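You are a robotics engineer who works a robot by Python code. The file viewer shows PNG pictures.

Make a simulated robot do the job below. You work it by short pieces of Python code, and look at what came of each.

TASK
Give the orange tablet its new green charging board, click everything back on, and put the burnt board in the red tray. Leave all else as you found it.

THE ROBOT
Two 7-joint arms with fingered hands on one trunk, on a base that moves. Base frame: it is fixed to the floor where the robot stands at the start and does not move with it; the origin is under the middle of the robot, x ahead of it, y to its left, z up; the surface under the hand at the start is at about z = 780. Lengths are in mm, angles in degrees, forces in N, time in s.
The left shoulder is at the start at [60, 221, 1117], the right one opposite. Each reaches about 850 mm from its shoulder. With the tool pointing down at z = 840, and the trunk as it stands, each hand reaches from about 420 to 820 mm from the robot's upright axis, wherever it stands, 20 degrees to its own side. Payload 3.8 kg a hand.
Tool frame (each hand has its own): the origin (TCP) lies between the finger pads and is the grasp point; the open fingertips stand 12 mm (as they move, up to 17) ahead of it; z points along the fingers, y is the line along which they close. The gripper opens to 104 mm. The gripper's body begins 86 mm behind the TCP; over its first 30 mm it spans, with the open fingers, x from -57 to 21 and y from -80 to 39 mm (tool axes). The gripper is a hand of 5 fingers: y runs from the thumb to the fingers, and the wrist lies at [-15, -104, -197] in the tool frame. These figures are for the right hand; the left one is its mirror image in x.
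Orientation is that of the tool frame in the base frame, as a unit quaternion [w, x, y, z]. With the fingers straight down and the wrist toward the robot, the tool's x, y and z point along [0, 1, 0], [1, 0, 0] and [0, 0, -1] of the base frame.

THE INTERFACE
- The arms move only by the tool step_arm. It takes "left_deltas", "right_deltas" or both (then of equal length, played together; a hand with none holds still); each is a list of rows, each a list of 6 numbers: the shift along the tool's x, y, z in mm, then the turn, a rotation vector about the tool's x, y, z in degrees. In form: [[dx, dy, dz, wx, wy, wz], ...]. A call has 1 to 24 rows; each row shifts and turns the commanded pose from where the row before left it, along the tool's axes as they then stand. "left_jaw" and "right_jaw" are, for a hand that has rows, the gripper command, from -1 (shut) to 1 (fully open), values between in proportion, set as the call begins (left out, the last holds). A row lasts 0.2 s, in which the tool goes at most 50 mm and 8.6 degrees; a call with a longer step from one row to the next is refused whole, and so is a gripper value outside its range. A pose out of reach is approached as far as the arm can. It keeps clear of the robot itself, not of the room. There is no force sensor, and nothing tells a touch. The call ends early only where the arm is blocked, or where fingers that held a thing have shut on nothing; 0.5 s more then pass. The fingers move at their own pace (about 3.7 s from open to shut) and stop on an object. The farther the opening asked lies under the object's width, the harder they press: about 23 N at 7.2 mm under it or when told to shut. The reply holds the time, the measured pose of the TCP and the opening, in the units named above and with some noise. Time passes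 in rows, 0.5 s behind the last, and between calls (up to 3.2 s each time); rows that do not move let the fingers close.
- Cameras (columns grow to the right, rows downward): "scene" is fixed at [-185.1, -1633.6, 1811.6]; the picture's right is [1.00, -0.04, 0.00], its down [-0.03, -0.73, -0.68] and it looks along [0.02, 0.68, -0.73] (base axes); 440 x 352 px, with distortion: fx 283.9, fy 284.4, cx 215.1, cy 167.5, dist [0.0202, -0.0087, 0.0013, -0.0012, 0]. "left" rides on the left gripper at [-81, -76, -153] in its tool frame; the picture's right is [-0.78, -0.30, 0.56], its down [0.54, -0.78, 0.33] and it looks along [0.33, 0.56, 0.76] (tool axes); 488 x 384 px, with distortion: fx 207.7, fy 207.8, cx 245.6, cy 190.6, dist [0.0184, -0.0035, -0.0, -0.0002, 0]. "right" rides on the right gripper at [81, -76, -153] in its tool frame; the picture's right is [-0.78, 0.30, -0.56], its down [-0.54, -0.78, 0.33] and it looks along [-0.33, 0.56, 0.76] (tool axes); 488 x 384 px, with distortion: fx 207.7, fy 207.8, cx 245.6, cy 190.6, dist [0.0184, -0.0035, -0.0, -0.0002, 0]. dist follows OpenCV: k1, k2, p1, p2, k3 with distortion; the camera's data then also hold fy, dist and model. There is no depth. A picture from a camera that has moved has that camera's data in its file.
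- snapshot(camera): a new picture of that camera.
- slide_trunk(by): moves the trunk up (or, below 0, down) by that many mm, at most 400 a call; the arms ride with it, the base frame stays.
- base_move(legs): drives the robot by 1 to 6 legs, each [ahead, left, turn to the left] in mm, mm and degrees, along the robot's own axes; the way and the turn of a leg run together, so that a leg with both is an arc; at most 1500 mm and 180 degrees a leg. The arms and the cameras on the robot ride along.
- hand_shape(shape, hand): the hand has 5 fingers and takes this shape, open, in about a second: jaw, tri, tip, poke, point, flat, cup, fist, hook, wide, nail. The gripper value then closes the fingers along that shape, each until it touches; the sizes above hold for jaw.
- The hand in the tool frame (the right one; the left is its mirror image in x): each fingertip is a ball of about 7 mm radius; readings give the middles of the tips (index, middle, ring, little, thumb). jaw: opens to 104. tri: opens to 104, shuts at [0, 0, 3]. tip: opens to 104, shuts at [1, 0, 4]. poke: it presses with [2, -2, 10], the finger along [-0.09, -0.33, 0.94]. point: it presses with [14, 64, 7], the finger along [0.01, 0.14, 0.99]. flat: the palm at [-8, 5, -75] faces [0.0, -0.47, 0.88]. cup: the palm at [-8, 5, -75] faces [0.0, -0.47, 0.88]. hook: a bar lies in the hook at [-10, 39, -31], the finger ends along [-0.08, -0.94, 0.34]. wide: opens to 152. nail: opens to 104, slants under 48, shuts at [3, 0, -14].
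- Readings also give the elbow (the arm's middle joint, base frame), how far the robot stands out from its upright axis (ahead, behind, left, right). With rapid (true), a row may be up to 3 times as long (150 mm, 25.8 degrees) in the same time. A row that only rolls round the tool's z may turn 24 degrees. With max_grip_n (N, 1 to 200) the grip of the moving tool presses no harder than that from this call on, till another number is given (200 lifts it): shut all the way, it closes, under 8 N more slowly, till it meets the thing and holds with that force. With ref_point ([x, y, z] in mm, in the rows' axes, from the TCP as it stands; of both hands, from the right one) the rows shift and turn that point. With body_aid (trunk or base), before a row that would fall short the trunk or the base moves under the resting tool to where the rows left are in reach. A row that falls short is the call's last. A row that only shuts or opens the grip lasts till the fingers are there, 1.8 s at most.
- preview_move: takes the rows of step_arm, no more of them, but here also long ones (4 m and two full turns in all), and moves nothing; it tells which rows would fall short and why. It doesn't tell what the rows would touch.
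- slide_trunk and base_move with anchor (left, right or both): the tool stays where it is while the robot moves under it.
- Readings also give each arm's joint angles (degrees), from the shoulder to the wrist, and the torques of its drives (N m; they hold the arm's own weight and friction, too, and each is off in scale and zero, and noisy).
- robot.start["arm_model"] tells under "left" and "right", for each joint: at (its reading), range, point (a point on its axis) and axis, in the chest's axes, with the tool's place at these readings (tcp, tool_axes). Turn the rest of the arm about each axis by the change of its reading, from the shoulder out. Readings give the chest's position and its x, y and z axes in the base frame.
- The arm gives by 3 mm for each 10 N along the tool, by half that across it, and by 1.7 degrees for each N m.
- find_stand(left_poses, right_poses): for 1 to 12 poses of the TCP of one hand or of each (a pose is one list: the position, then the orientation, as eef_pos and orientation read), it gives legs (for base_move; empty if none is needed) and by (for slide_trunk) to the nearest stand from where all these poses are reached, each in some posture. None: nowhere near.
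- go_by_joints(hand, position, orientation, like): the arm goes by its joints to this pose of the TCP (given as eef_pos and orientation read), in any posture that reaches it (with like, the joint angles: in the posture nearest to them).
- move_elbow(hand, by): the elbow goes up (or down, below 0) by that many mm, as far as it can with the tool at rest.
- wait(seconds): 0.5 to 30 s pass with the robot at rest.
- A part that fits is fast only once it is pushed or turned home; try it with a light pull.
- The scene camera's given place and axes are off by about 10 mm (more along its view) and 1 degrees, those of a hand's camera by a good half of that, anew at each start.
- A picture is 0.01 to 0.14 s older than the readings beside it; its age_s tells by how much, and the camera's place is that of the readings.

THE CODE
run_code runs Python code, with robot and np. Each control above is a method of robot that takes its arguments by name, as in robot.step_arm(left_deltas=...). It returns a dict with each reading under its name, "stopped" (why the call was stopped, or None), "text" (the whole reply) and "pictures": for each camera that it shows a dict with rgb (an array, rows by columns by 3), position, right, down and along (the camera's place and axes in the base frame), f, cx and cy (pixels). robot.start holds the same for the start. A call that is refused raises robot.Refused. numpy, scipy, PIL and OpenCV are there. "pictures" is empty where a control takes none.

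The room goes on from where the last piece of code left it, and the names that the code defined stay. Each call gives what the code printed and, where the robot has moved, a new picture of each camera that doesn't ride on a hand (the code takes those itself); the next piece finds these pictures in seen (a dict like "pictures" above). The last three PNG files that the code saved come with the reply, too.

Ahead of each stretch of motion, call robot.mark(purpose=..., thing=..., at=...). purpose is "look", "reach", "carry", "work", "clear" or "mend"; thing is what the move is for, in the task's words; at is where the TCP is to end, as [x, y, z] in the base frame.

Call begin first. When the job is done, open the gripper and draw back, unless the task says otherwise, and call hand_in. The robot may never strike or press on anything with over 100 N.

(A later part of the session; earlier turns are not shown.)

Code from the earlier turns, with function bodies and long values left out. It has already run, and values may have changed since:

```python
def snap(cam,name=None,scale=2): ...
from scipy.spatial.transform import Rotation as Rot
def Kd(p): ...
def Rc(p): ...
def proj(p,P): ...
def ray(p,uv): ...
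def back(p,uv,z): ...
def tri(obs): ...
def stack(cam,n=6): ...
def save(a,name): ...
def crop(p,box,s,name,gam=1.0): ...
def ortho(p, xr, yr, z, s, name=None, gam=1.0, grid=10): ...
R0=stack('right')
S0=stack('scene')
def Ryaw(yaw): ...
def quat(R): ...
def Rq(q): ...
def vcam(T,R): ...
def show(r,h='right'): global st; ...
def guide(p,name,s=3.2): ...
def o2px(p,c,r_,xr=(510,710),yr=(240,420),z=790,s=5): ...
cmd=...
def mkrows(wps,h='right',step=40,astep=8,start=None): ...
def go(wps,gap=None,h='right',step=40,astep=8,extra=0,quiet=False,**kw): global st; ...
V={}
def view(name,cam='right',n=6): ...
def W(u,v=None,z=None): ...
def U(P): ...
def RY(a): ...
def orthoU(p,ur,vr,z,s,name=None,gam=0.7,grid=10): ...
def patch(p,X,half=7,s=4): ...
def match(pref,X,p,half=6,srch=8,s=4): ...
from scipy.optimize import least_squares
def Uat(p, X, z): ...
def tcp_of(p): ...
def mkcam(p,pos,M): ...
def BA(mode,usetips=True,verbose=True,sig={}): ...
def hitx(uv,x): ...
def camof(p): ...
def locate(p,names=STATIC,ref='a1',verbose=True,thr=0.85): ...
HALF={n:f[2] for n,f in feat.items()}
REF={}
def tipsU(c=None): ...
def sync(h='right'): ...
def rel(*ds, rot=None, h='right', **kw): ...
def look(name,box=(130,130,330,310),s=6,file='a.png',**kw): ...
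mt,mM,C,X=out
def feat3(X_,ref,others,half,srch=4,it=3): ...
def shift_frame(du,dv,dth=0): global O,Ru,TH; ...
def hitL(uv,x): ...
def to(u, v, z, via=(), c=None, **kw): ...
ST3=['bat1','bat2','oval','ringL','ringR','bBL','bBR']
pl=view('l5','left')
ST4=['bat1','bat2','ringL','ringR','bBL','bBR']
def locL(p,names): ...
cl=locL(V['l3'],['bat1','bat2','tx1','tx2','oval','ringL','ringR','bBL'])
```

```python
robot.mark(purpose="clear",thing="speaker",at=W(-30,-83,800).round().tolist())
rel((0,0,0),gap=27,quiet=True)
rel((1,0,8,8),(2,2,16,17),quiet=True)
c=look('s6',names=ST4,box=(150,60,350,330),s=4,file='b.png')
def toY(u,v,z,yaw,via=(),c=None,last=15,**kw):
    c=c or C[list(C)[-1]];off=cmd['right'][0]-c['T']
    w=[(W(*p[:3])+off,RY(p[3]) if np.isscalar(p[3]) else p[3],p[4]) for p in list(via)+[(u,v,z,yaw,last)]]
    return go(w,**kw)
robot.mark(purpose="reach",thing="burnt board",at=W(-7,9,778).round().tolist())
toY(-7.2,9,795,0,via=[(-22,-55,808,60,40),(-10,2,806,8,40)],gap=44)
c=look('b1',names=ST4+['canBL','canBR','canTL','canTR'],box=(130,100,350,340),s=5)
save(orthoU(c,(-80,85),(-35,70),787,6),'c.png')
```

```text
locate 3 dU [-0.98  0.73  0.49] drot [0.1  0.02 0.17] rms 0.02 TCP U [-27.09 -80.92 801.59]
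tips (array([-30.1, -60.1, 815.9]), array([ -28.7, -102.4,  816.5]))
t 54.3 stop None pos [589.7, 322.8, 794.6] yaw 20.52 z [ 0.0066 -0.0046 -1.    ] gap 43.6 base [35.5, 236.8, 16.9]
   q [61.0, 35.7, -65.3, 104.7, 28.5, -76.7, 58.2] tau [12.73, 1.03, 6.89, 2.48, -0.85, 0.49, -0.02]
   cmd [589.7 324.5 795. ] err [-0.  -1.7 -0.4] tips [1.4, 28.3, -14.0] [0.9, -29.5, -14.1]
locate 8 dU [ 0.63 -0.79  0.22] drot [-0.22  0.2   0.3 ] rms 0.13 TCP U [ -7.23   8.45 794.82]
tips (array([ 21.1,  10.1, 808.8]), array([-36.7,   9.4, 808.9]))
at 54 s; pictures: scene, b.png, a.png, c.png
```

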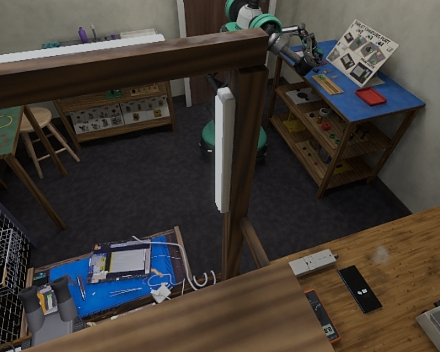

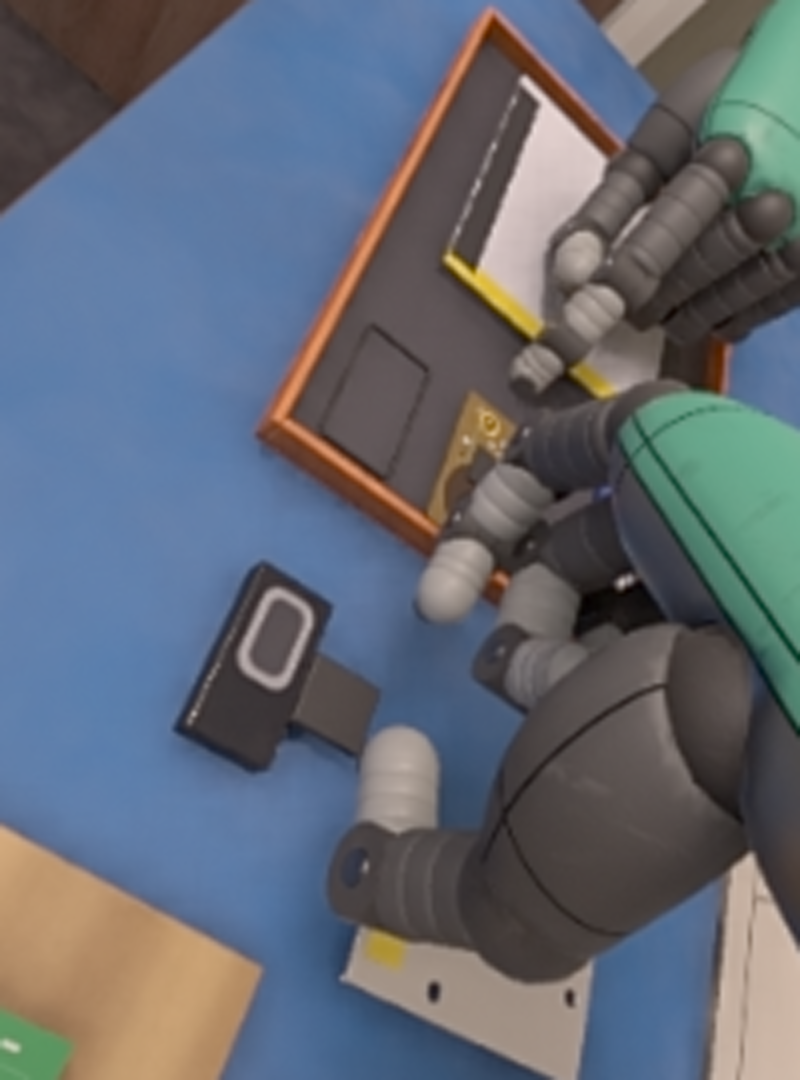

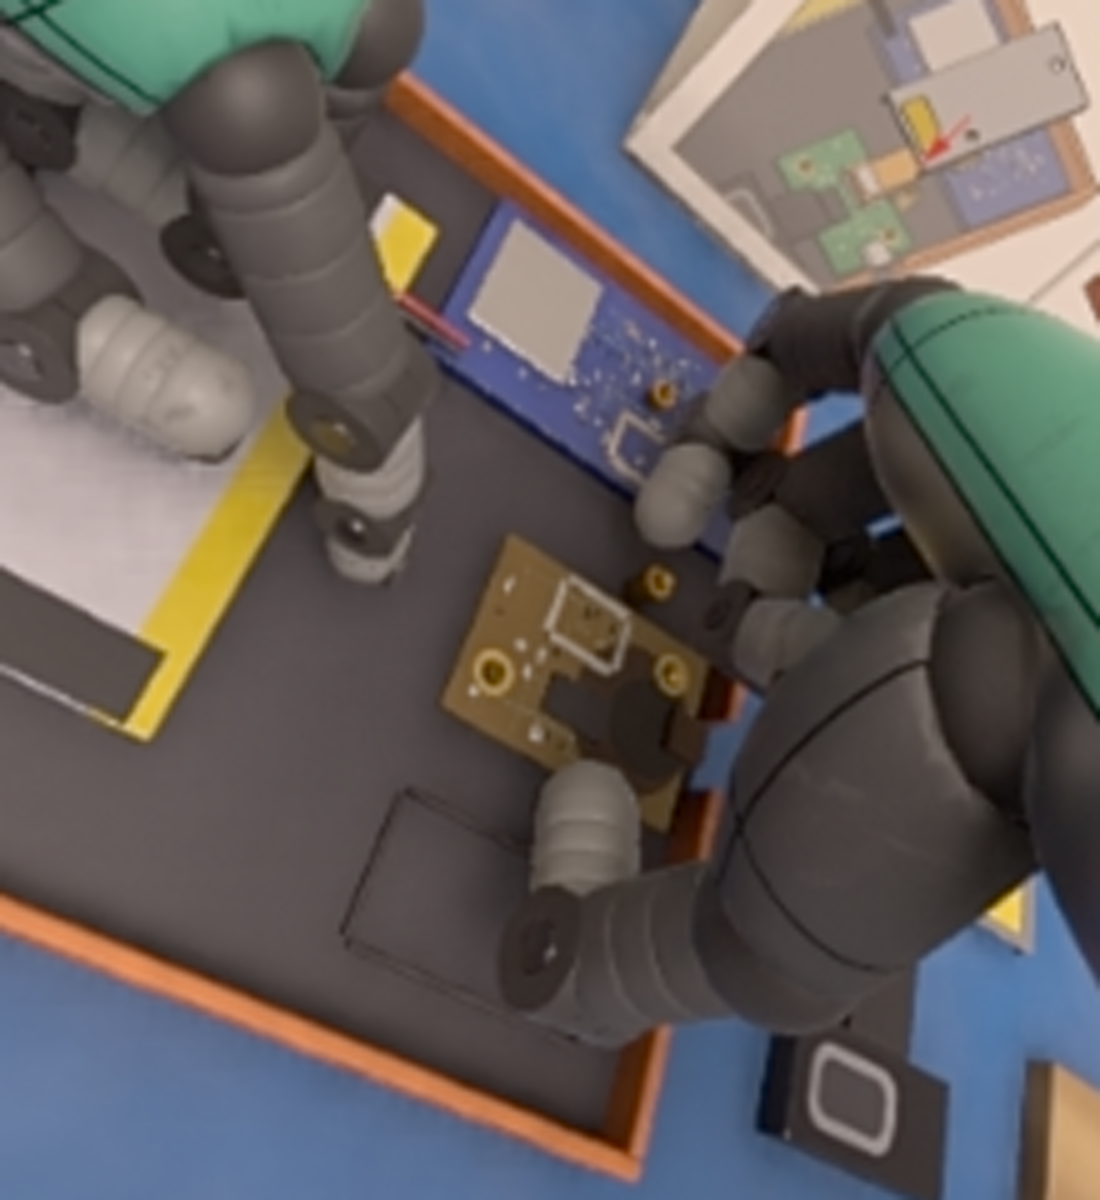

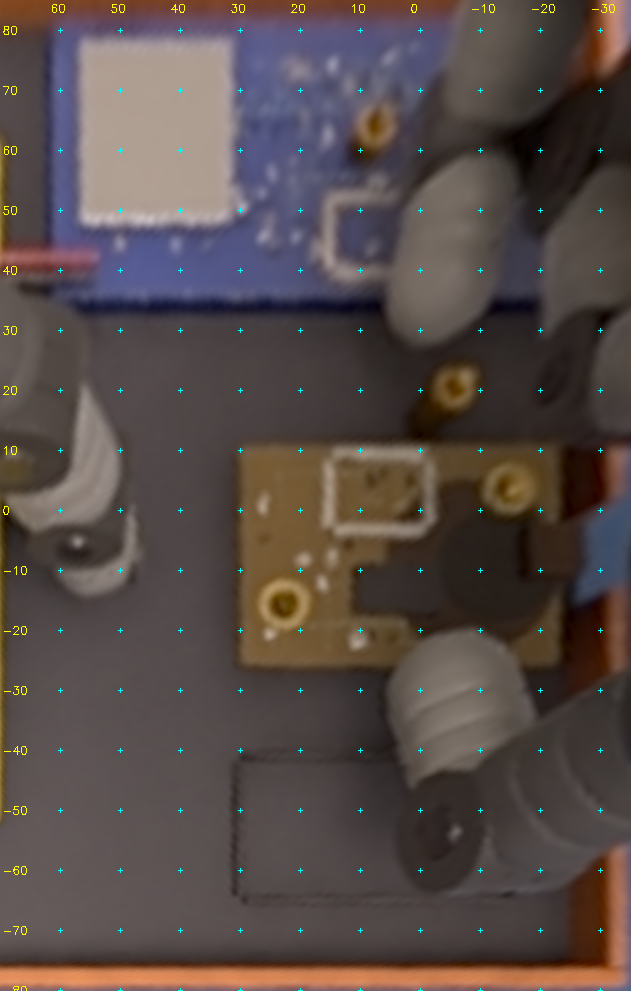

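```python
ST5=['bat1','ringL','ringR','bBL','bBR','canBL','canBR','canTL','canTR']
to(-8.3,10.3,776.5,via=[(-8.3,10.3,785,10)],last=4.3)
c=look('b2',names=ST5,file=None)
rel((0.8,0,0),quiet=True,gap=0,max_grip_n=14,extra=2)
show(st)
c=look('b3',names=ST5,box=(170,120,330,310),s=6)
pl=view('l6','left');crop(pl,(180,80,290,190),9,'b.png',0.6)
```

```text
t 55.5 stop None pos [589.4, 324.9, 777.3] yaw 20.52 z [ 0.0066 -0.0046 -1.    ] gap 43.6 base [35.5, 236.7, 16.9]
   q [59.7, 35.0, -66.0, 103.1, 26.8, -75.0, 58.7] tau [11.65, 0.28, 6.01, 1.77, -0.85, 0.3, -0.07]
   cmd [588.1 325.8 776.6] err [ 1.3 -0.9  0.7] tips [1.4, 28.3, -14.0] [0.9, -29.5, -14.1]
locate 7 dU [ 0.16 -0.25  0.29] drot [-0.01  0.    0.37] rms 0.08 TCP U [ -7.23  11.07 777.59]
tips (array([ 21. ,  12.7, 791.7]), array([-36.8,  11.9, 791.5]))
t 57.2 stop None pos [589.7, 325.0, 777.1] yaw 20.52 z [ 0.0066 -0.0046 -1.    ] gap 29.9 base [35.5, 236.8, 16.9]
   q [59.7, 35.0, -66.0, 103.1, 26.8, -74.9, 58.6] tau [10.53, 2.06, 5.29, 2.29, -0.57, 0.36, 0.01]
locate 7 dU [ 0.46 -0.39  0.26] drot [-0.32  0.01  0.44] rms 0.13 TCP U [ -6.63  10.91 777.36]
tips (array([ 14.5,  13. , 792.2]), array([-30.6,  13.9, 791.7]))
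at 57 s; pictures: scene, a.png, b.png
```

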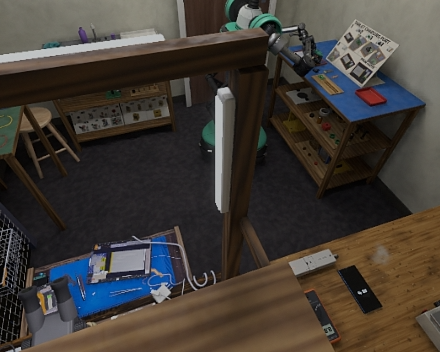

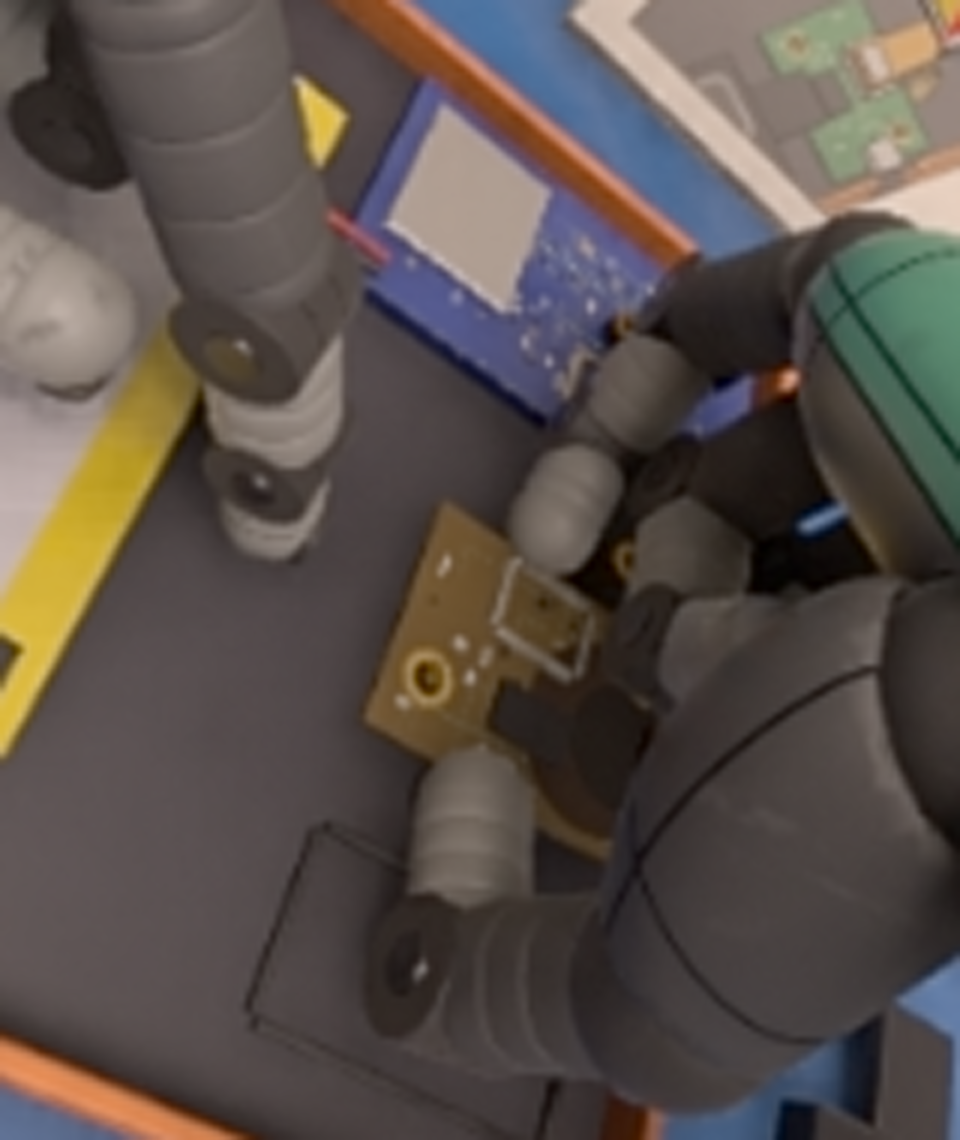

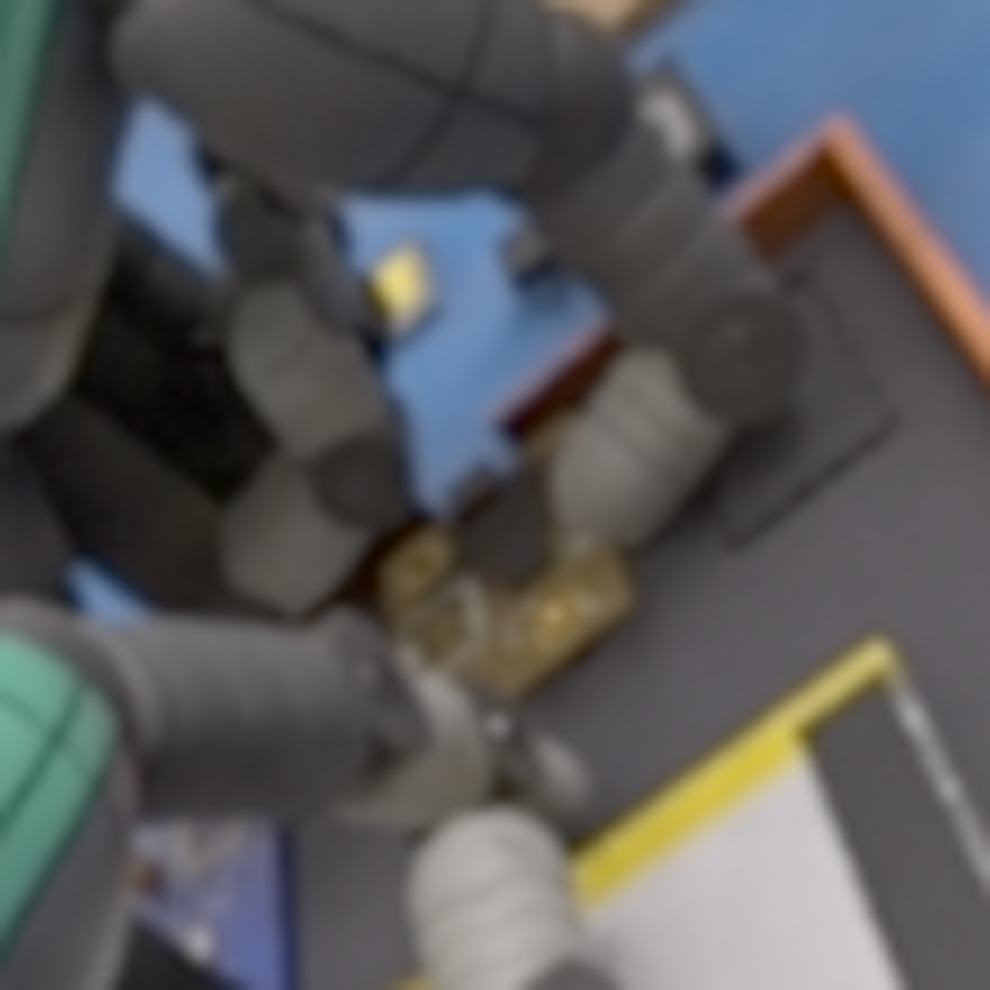

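```python
robot.mark(purpose="work",thing="burnt board: pull off its pins",at=W(-7,11,790).round().tolist())
rel((0,0,13,2.6));print(st['left_eef_pos'],st['left_fingertips'][0],st['left_joint torques'])
ST6=['bat1','canBL','canBR','canTL','canTR']
c=look('b4',names=ST6,box=(170,120,330,310),s=6)
pl=view('l7','left');crop(pl,(180,80,290,190),9,'b.png',0.6)
print('tray',[U(back(S0,(u/3,v/3),800)).round() for u,v in [(1067,274),(1117,261),(1161,299),(1113,314)]])
R0['st']=robot.start;c0=camof(R0);print(U(back(c0,(276,141.5),800)),U(back(c0,(269,147),800)), U(back(c0,(256.5,152),782)),U(back(S0,(361.2,87.3),782)))
ortho(R0,(680,1000),(-260,60),800,3,'c.png',0.8,20)
```

```text
t 58.7 stop None pos [589.2, 324.7, 789.5] yaw 20.52 z [ 0.0066 -0.0046 -1.    ] gap 29.7 base [35.5, 236.7, 16.9]
   q [60.4, 35.2, -65.3, 104.1, 27.7, -76.3, 58.3] tau [12.77, 1.48, 6.92, 2.22, -0.84, 0.35, 0.05]
   cmd [588.8 326.1 789.6] err [ 0.4 -1.4 -0.1] tips [1.8, 21.2, -14.8] [3.0, -23.9, -14.5]
[566.3, 427.4, 771.4] [-14.4, 62.8, -0.4] [12.78, 0.64, 3.15, 4.64, -0.21, 0.19, -0.2]
locate 5 dU [ 0.57 -0.36 -0.5 ] drot [-0.06  0.14  0.35] rms 0.16 TCP U [ -7.09  10.84 789.  ]
tips (array([ 14.1,  12.9, 803.8]), array([-31. ,  13.8, 803.4]))
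tray [array([  28., -421.,  800.]), array([ 164., -422.,  800.]), array([ 141., -570.,  800.]), array([  12., -573.,  800.])]
[ 130.16754238 -425.38599639  800.        ] [ 107.12221472 -404.09019012  800.        ] [  97.48191533 -384.9569816   782.        ] [ 121.36031757 -376.67001089  782.        ]
at 59 s; pictures: scene, a.png, b.png, c.png
```

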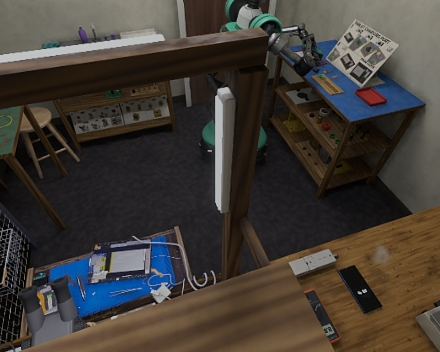

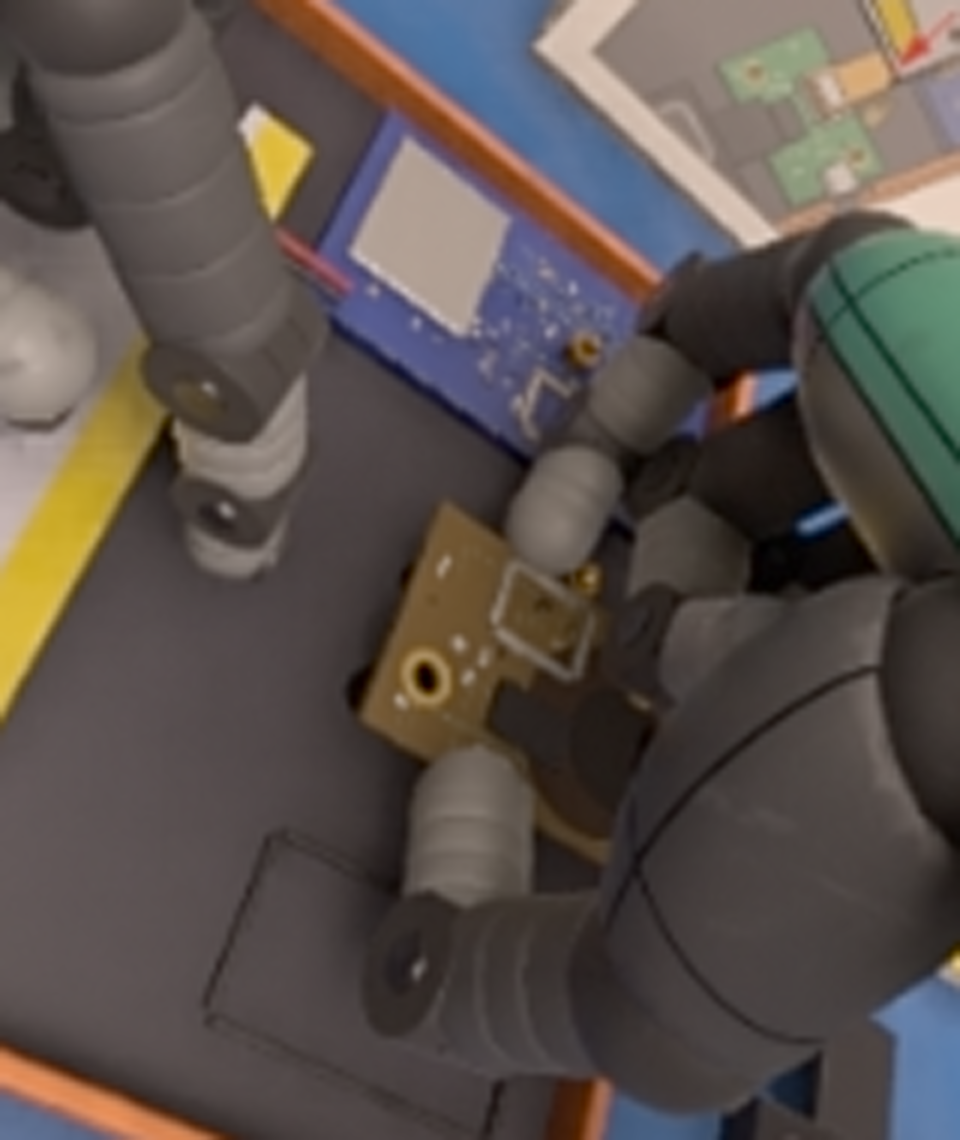

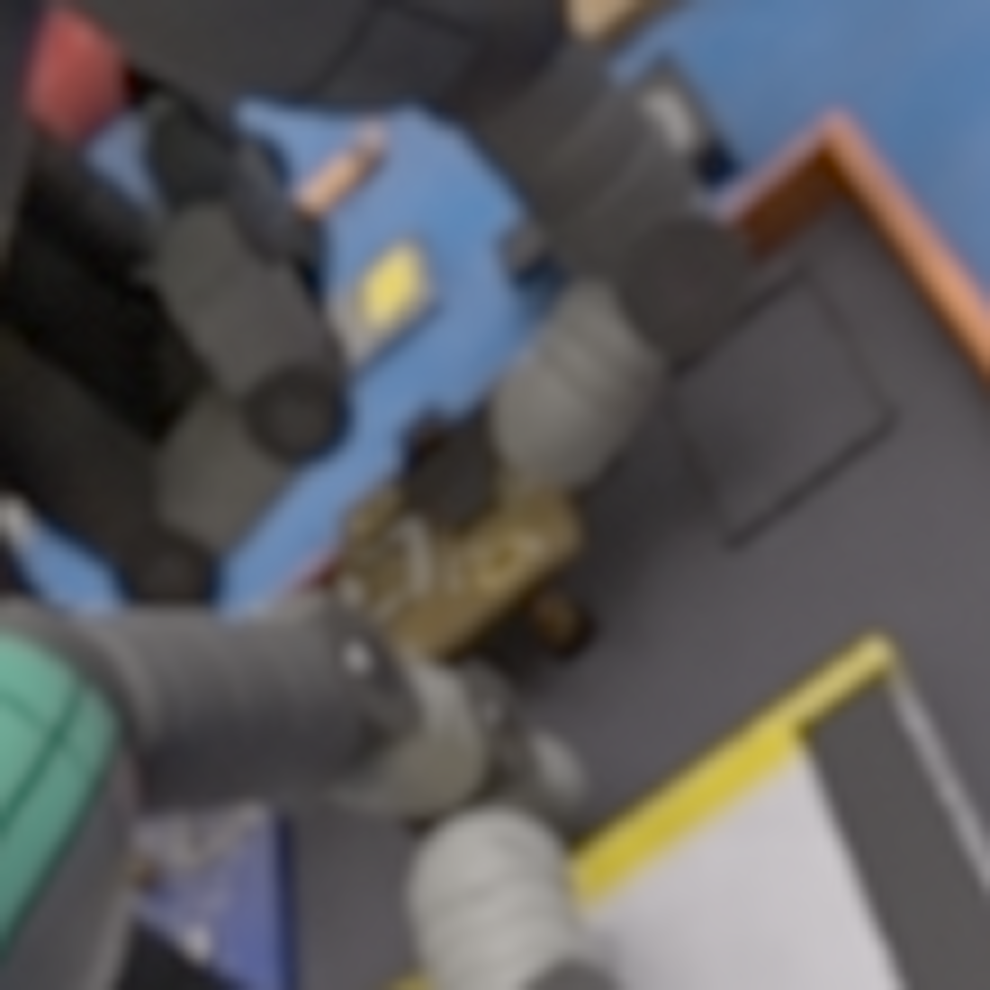

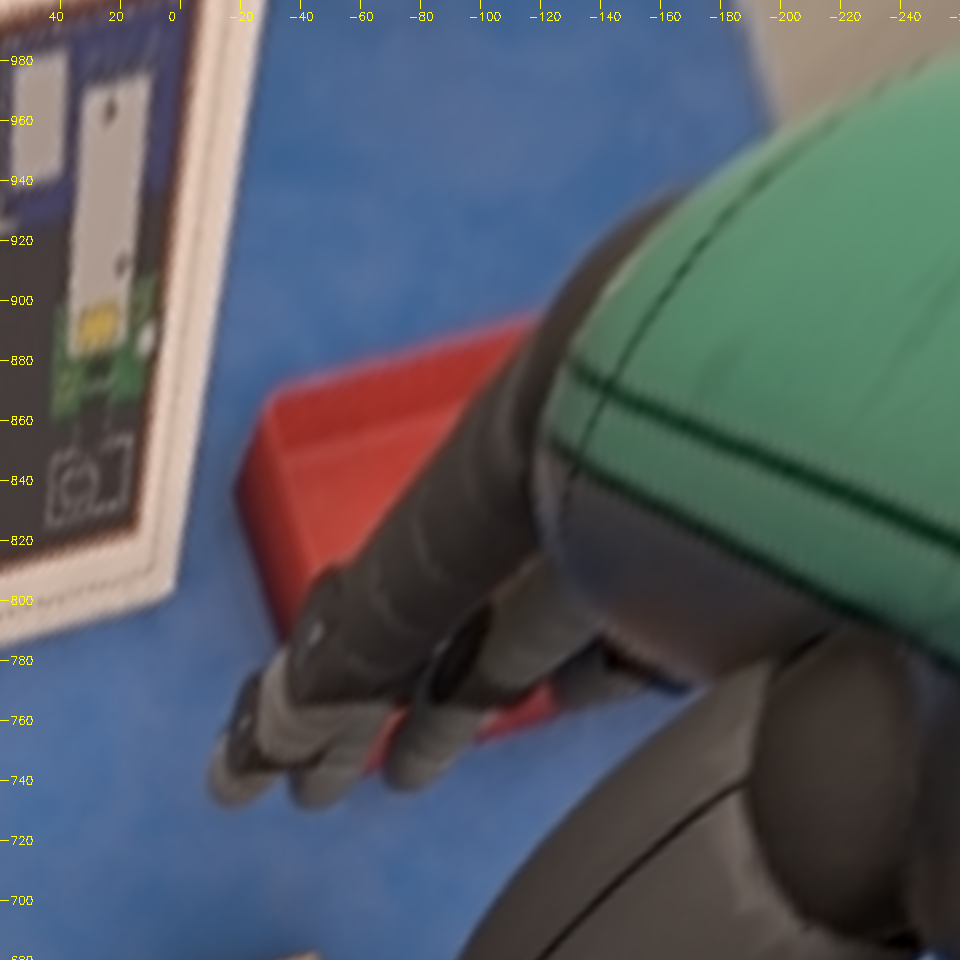

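```python
robot.mark(purpose="carry",thing="burnt board to the red tray",at=W(62,-492,778).round().tolist())
rows,_=mkrows([(W(-7,0,820),RY(0),200),(W(20,-400,850),RY(-40),100),(W(62,-492,830),RY(-50),200),(W(62,-492,774),RY(-50),200)],astep=20)
print(robot.preview_move(right_deltas=rows)['text'])
toY(20,-400,850,-35,via=[(-7,9,805,0,16),(-7,-10,828,0,32),(-5,-55,843,-3,48)],last=46)
p=view('t1');C['t1']=c=camof(p);c['T'],c['R']=tcp_of(p)
crop(c,(0,0,488,384),2.5,'a.png',0.8)
orthoU(c,(-30,160),(-600,-380),803,4,'b.png',grid=20)
pl=view('l8','left');crop(pl,(180,80,290,190),9,'c.png',0.6)
```

```text
every row is in reach
right fingertips at the last pose, as now bent (base frame): [[851.0, -133.0, 790.0], [825.0, -129.0, 828.0], [814.0, -143.0, 836.0], [806.0, -152.0, 841.0], [812.0, -110.0, 791.0]]
t 61.5 stop None pos [758.1, -49.0, 854.0] yaw -14.54 z [ 0.  0. -1.] gap 29.7 base [35.5, 236.7, 16.9]
   q [61.1, 65.7, -48.8, 83.2, 47.9, -66.2, 48.0] tau [11.29, 10.68, 7.06, 1.83, -0.85, 0.54, 0.06]
   cmd [758.7 -48.9 850.6] err [-0.6 -0.1  3.4] tips [1.8, 21.2, -14.8] [3.0, -23.9, -14.5]
at 61 s; pictures: scene, a.png, b.png, c.png
```

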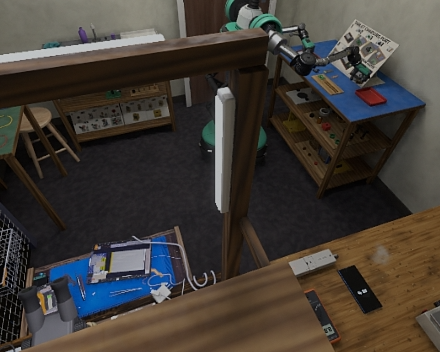

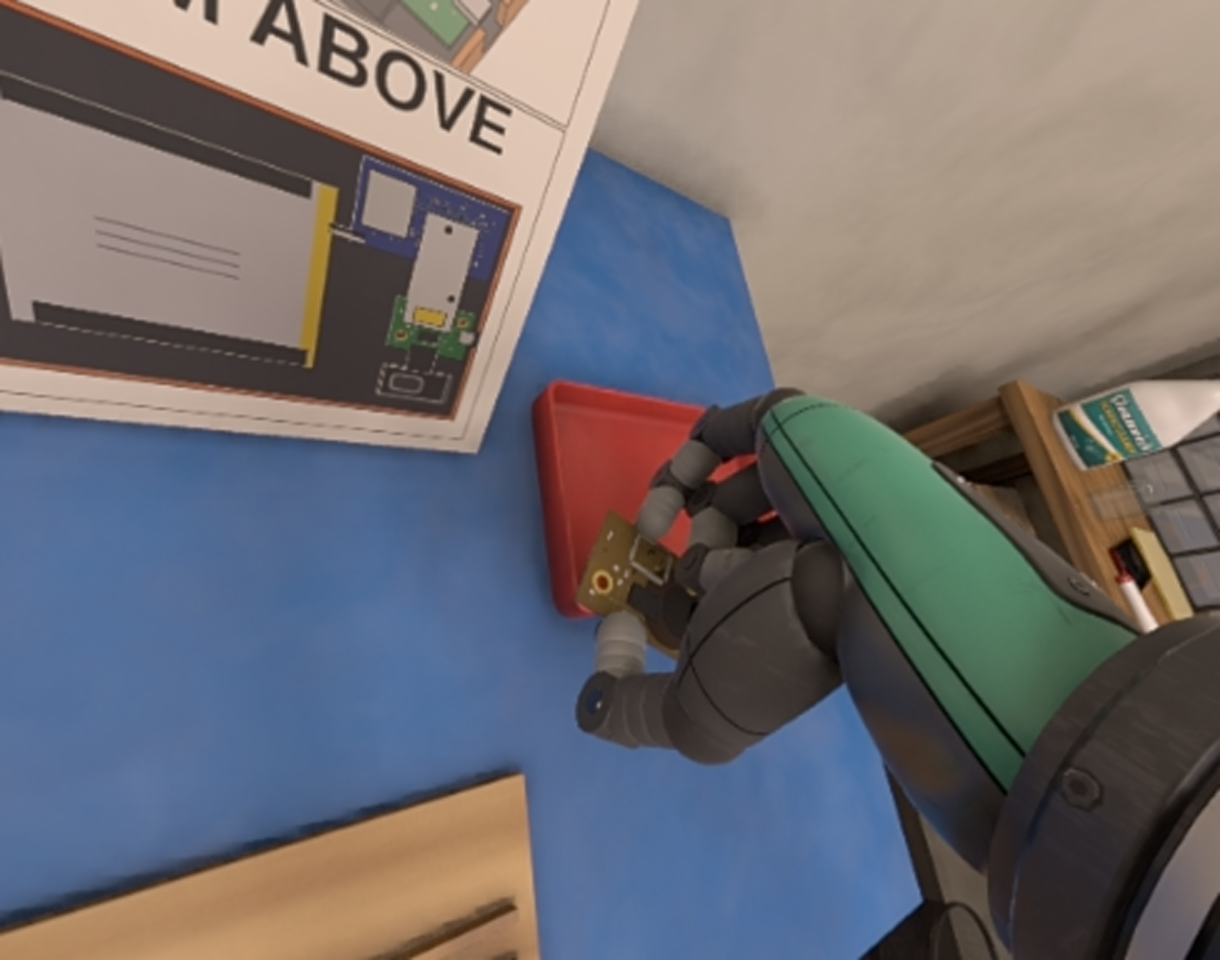

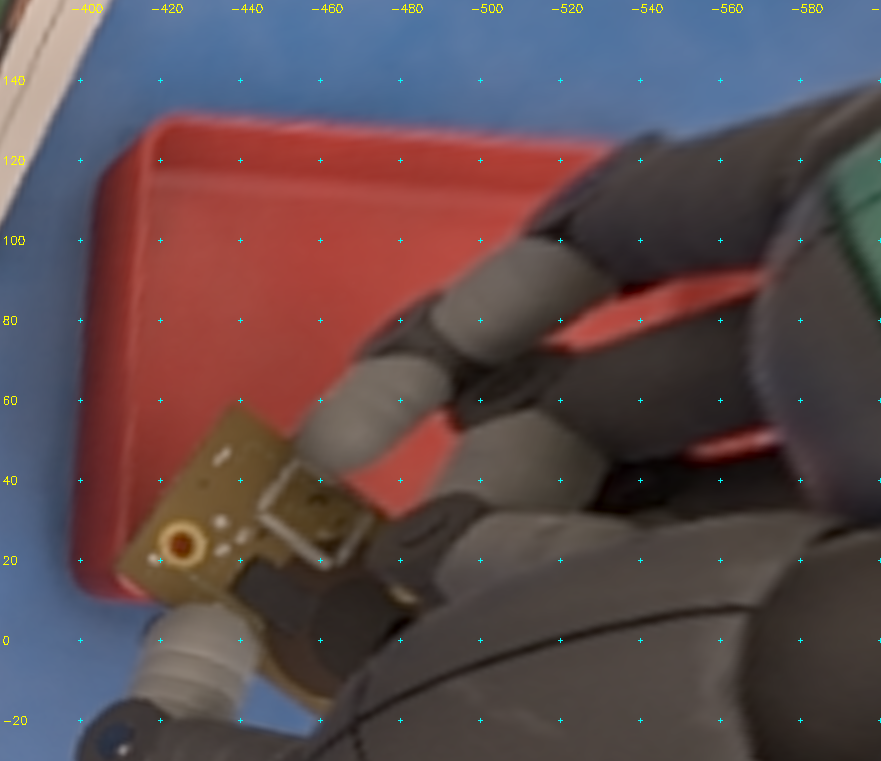

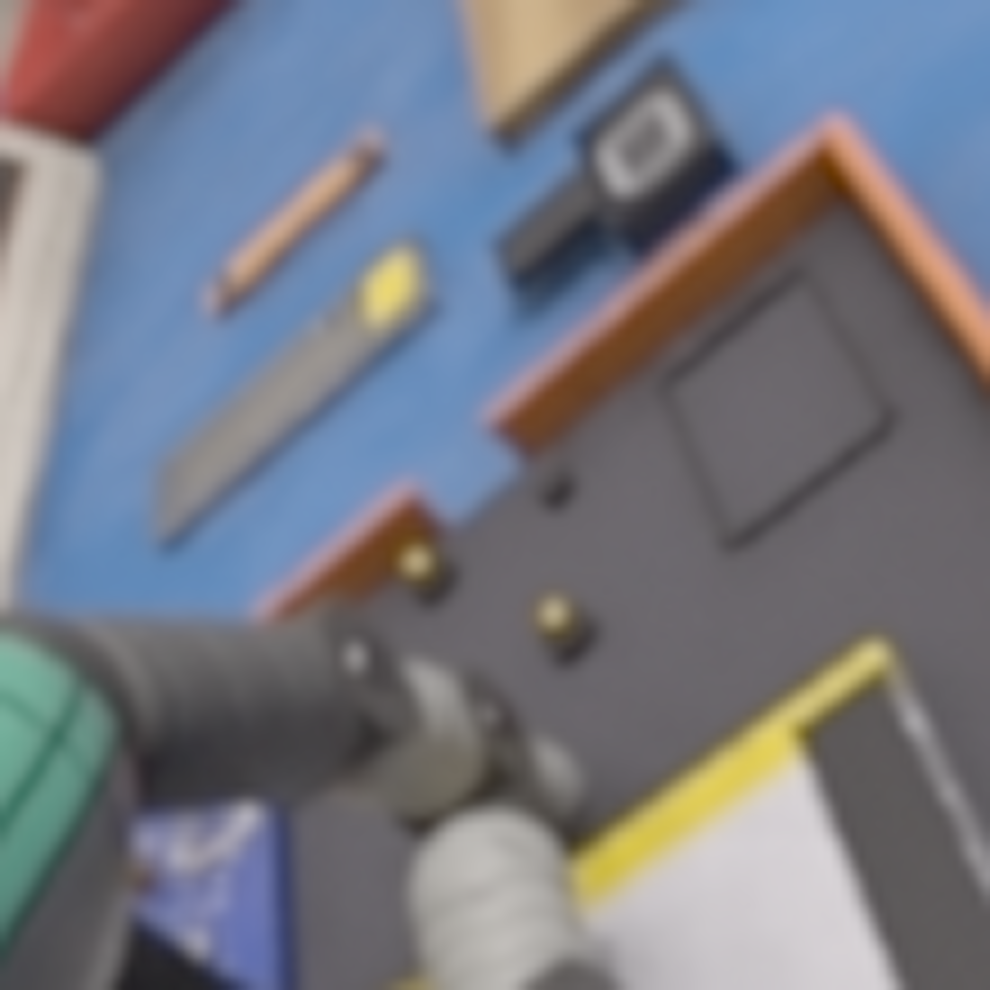

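```python
def plain(name,box=(130,100,350,340),s=5,file='a.png'):
    p=view(name);C[name]=c=camof(p);c['T'],c['R']=tcp_of(p);print('TCP U',U(c['T']).round(1))
    if file: crop(c,box,s,file,0.7)
    return c
toY(67,-488,778,-50,via=[(62,-480,830,-50,45),(67,-488,805,-50,27),(67,-488,786,-50,10)],last=4)
c=plain('t2')
nb={}
for n,uv,h in [('ringL',(60+329/4,60+302/4),5),('ringR',(60+294/4,60+496/4),5),('chip',(60+277/4,60+365/4),9)]:
    X_,e=feat3(U(back(C['f10'],(uv[0]-0.375,uv[1]-0.375),796)),'f10',['R1','f9'],h,8);nb[n]=X_;print(n,X_.round(1),e)
d=nb['ringL']-nb['ringR'];d0=X['ringL']-X['ringR'];print(np.linalg.norm(d),np.linalg.norm(d0),np.degrees(np.arctan2(d[1],d[0])-np.arctan2(d0[1],d0[0])))
```

```text
t 63.3 stop None pos [834.4, -117.6, 776.4] yaw -29.33 z [ 0.0095 -0.0083 -0.9999] gap 29.7 base [35.5, 236.7, 16.9]
   q [69.9, 44.3, -49.3, 38.2, 37.7, -54.4, 43.1] tau [12.78, 7.38, 3.46, 2.13, -0.48, 0.48, -0.01]
   cmd [ 835.3 -116.2  774.6] err [-0.9 -1.4  1.8] tips [1.8, 21.2, -14.8] [3.0, -23.9, -14.5]
TCP U [  66.2 -489.1  776.4]
ringL [ -88.5 -170.6  800.3] [array([-1.8, -0.3]), array([-0.1, -1.2]), array([ 0.2, -1. ])]
ringR [ -71.9 -208.4  800.5] [array([-1.9,  0.2]), array([-0.1, -1. ]), array([ 0.3, -1.3])]
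chip [ -88.  -188.3  800.4] [array([-2.2, -0.4]), array([-0.1, -1.4]), array([ 0.2, -1.1])]
41.347433813630175 42.1815113644778 -3.2440776729630216
at 63 s; pictures: scene, a.png
```

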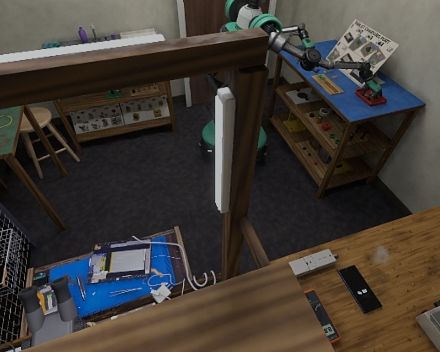

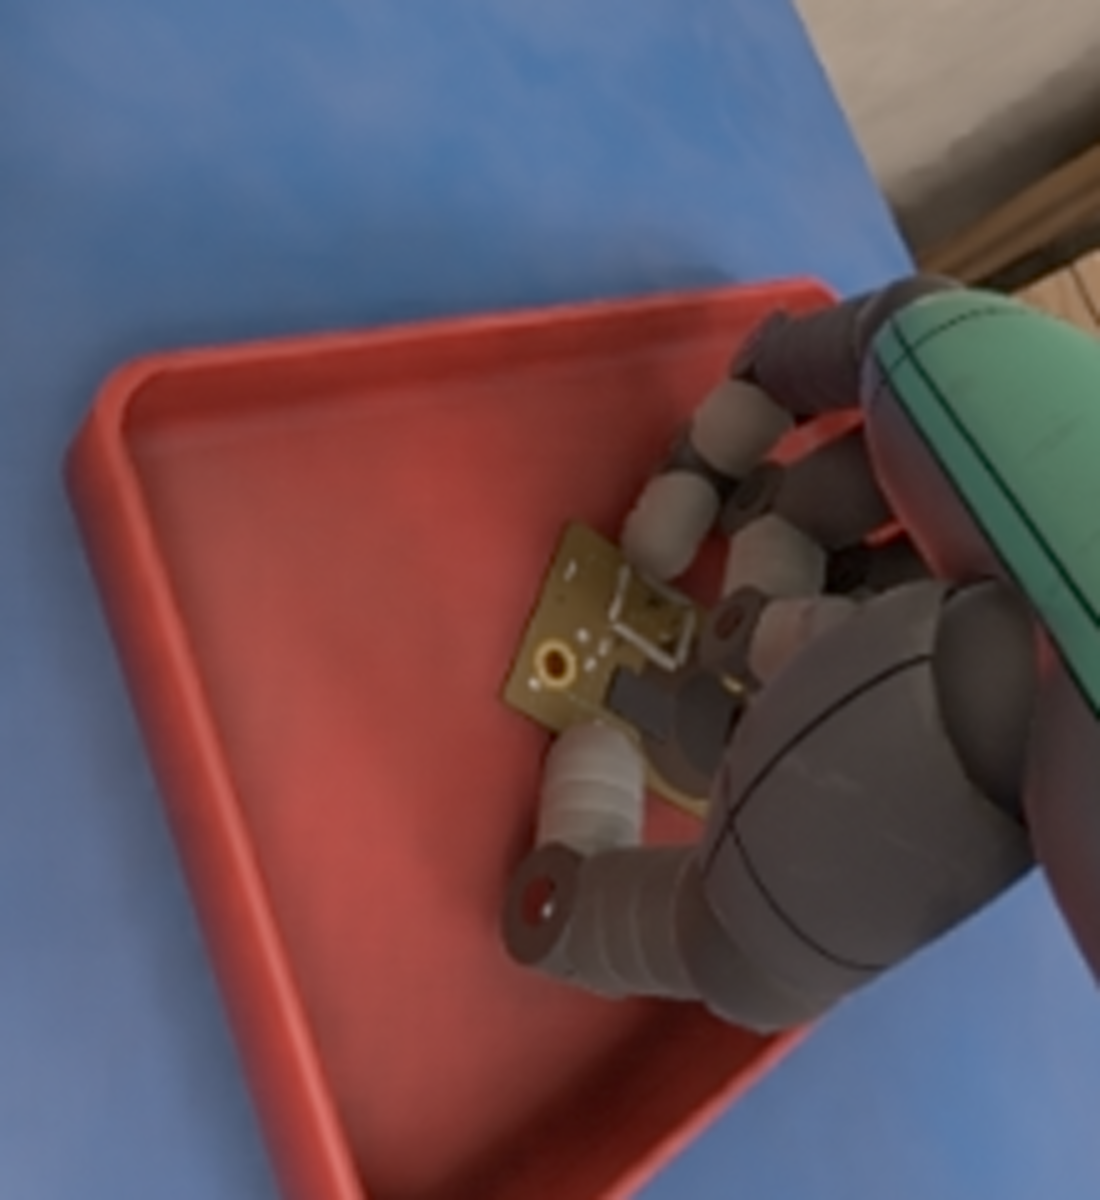

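```python
robot.mark(purpose="clear",thing="burnt board",at=W(67,-488,820).round().tolist())
rel((0,0,0),gap=45,quiet=True)
rel((0,0,8,8),(0,0,15,16),(-5,10,25,30),quiet=True)
c=plain('t3',file='b.png',s=4)
rl=U(back(C['f10'],(141.9,135.1),797.5));rr=U(back(C['f10'],(133.1,183.6),797.5));print(rl,rr,np.linalg.norm(rl-rr))
g=rl+Rot.from_euler('z',-3.3,degrees=True).apply([8.4,-12.1,-9.8]);print(g)
robot.mark(purpose="reach",thing="new green charging board",at=W(g).round().tolist())
toY(g[0],g[1],807,-3.3,via=[(45,-440,835,-43,48),(g[0]+10,g[1]-20,825,-5,46)],last=15)
c=plain('n1')
orthoU(c,(-120,-40),(-240,-140),797.5,8,'c.png')
```

```text
TCP U [  60.1 -480.6  825.3]
[ -88.04505337 -168.0461132   797.5       ] [ -71.34800044 -206.41065072  797.5       ] 41.84052241671382
[ -80.35550684 -180.609587    787.7       ]
t 68.2 stop None pos [589.9, 121.0, 804.2] yaw 16.83 z [-8.0e-04 -4.4e-03 -1.0e+00] gap 44.3 base [35.5, 236.8, 16.9]
   q [48.1, 73.2, -54.3, 121.4, 41.6, -60.0, 53.8] tau [8.4, 10.2, 6.87, 2.35, -0.71, 0.62, 0.06]
   cmd [590.1 122.8 804.3] err [-0.2 -1.8 -0.1] tips [1.7, 30.2, -14.0] [0.8, -30.5, -15.4]
TCP U [ -78.7 -179.7  804.2]
at 68 s; pictures: scene, b.png, a.png, c.png
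```

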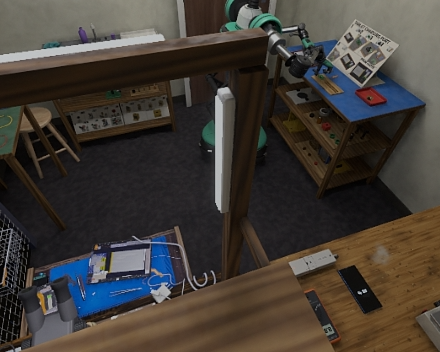

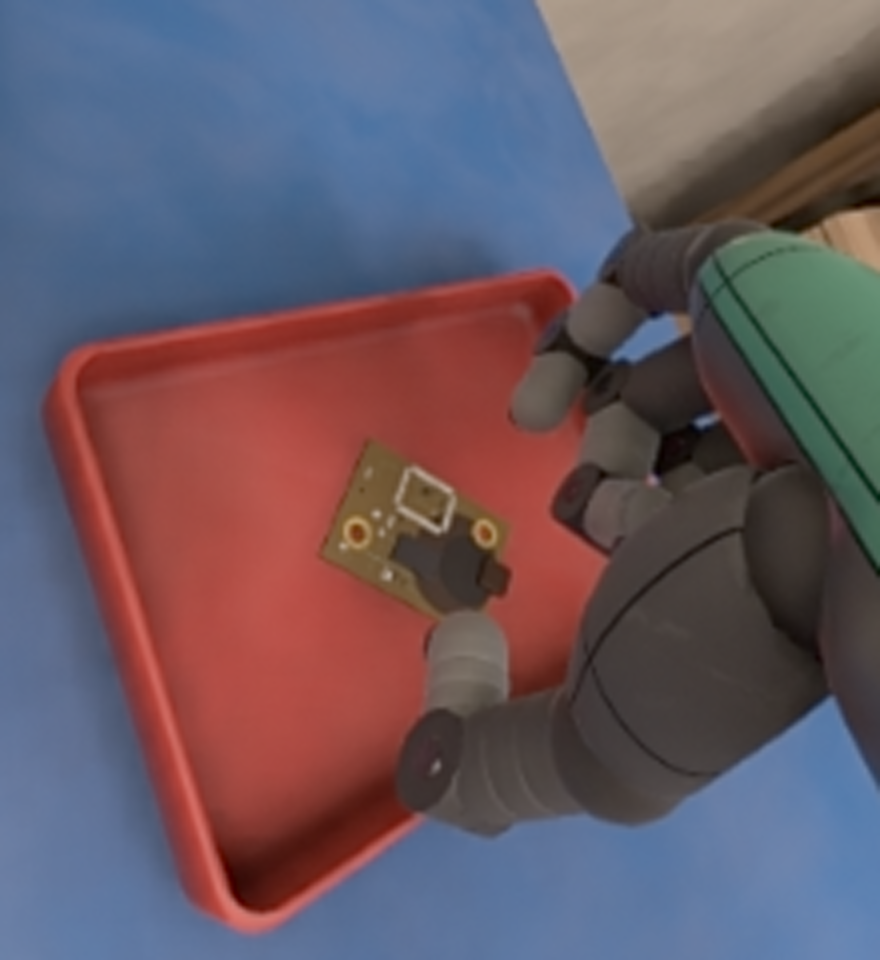

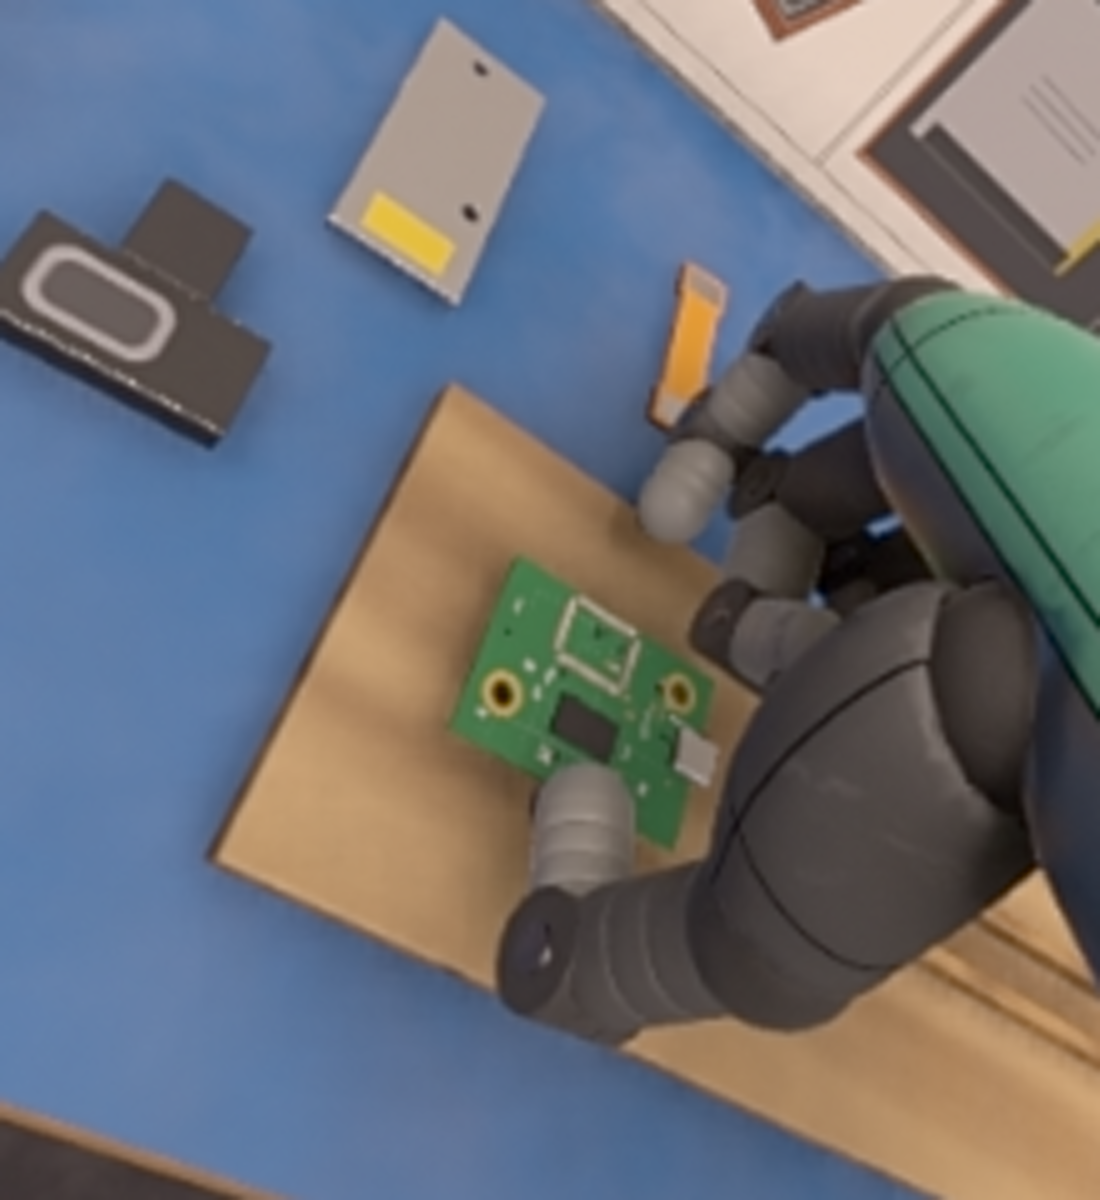

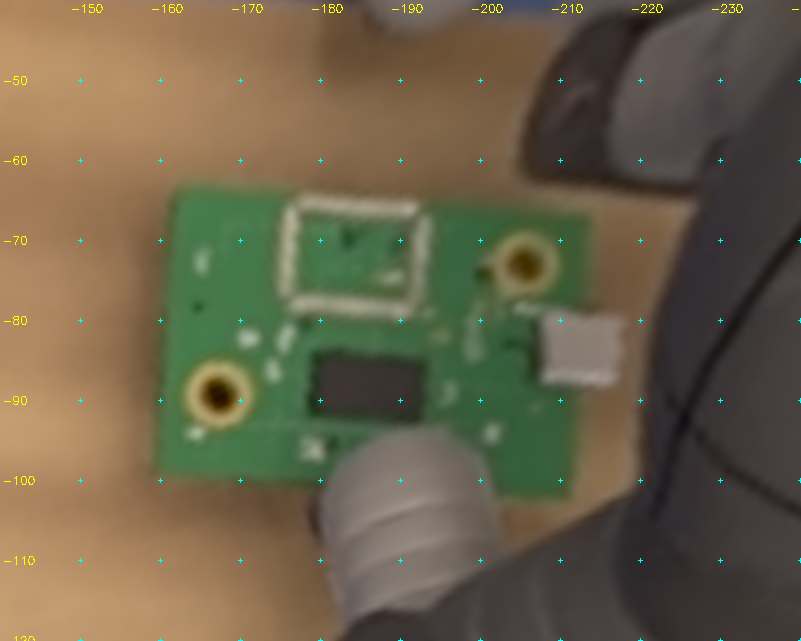

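```python
to(-81.6,-180.3,786.2,via=[(-81.6,-180.3,795,10)],last=4.5)
c=plain('n2',file=None)
rel((0,0,0),gap=0,max_grip_n=12)
c=plain('n3',box=(170,120,330,310),s=6)
robot.mark(purpose="carry",thing="new green charging board",at=W(-7,11,777).round().tolist())
rel((0,0,8,4),(0,0,16,8))
c=plain('n4',box=(170,120,330,310),s=6,file='b.png')
```

```text
t 69.3 stop None pos [588.8, 120.8, 785.4] yaw 16.83 z [-8.0e-04 -4.4e-03 -1.0e+00] gap 44.3 base [35.5, 236.7, 16.9]
   q [46.1, 72.8, -55.2, 120.6, 38.9, -58.0, 55.0] tau [8.48, 9.39, 6.47, 1.86, -0.8, 0.69, -0.03]
   cmd [587.5 121.2 786.3] err [ 1.3 -0.4 -0.9] tips [1.7, 30.2, -14.0] [0.8, -30.5, -15.4]
TCP U [ -79.8 -179.5  785.4]
t 70.6 stop None pos [586.9, 119.3, 786.7] yaw 16.83 z [ 0.002 -0.004 -1.   ] gap 30.5 base [35.5, 236.8, 16.9]
   q [46.1, 72.9, -55.2, 120.6, 38.9, -58.0, 55.0] tau [7.99, 10.07, 5.61, 1.63, -0.57, 0.35, 0.05]
   cmd [587.5 121.2 786.3] err [-0.6 -1.9  0.4] tips [1.8, 20.4, -14.1] [1.9, -23.8, -14.5]
TCP U [ -82.1 -180.3  786.7]
t 71.8 stop None pos [586.7, 119.5, 810.9] yaw 16.83 z [-8.0e-04 -4.4e-03 -1.0e+00] gap 29.3 base [35.5, 236.8, 16.9]
   q [47.9, 74.1, -53.4, 122.6, 42.3, -60.5, 53.9] tau [9.18, 8.76, 6.7, 2.14, -0.74, 0.48, -0.02]
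   cmd [587.5 121.2 810.3] err [-0.8 -1.7  0.6] tips [1.8, 20.4, -14.1] [1.9, -23.8, -14.5]
TCP U [ -82.2 -180.   810.9]
at 72 s; pictures: scene, a.png, b.png
```

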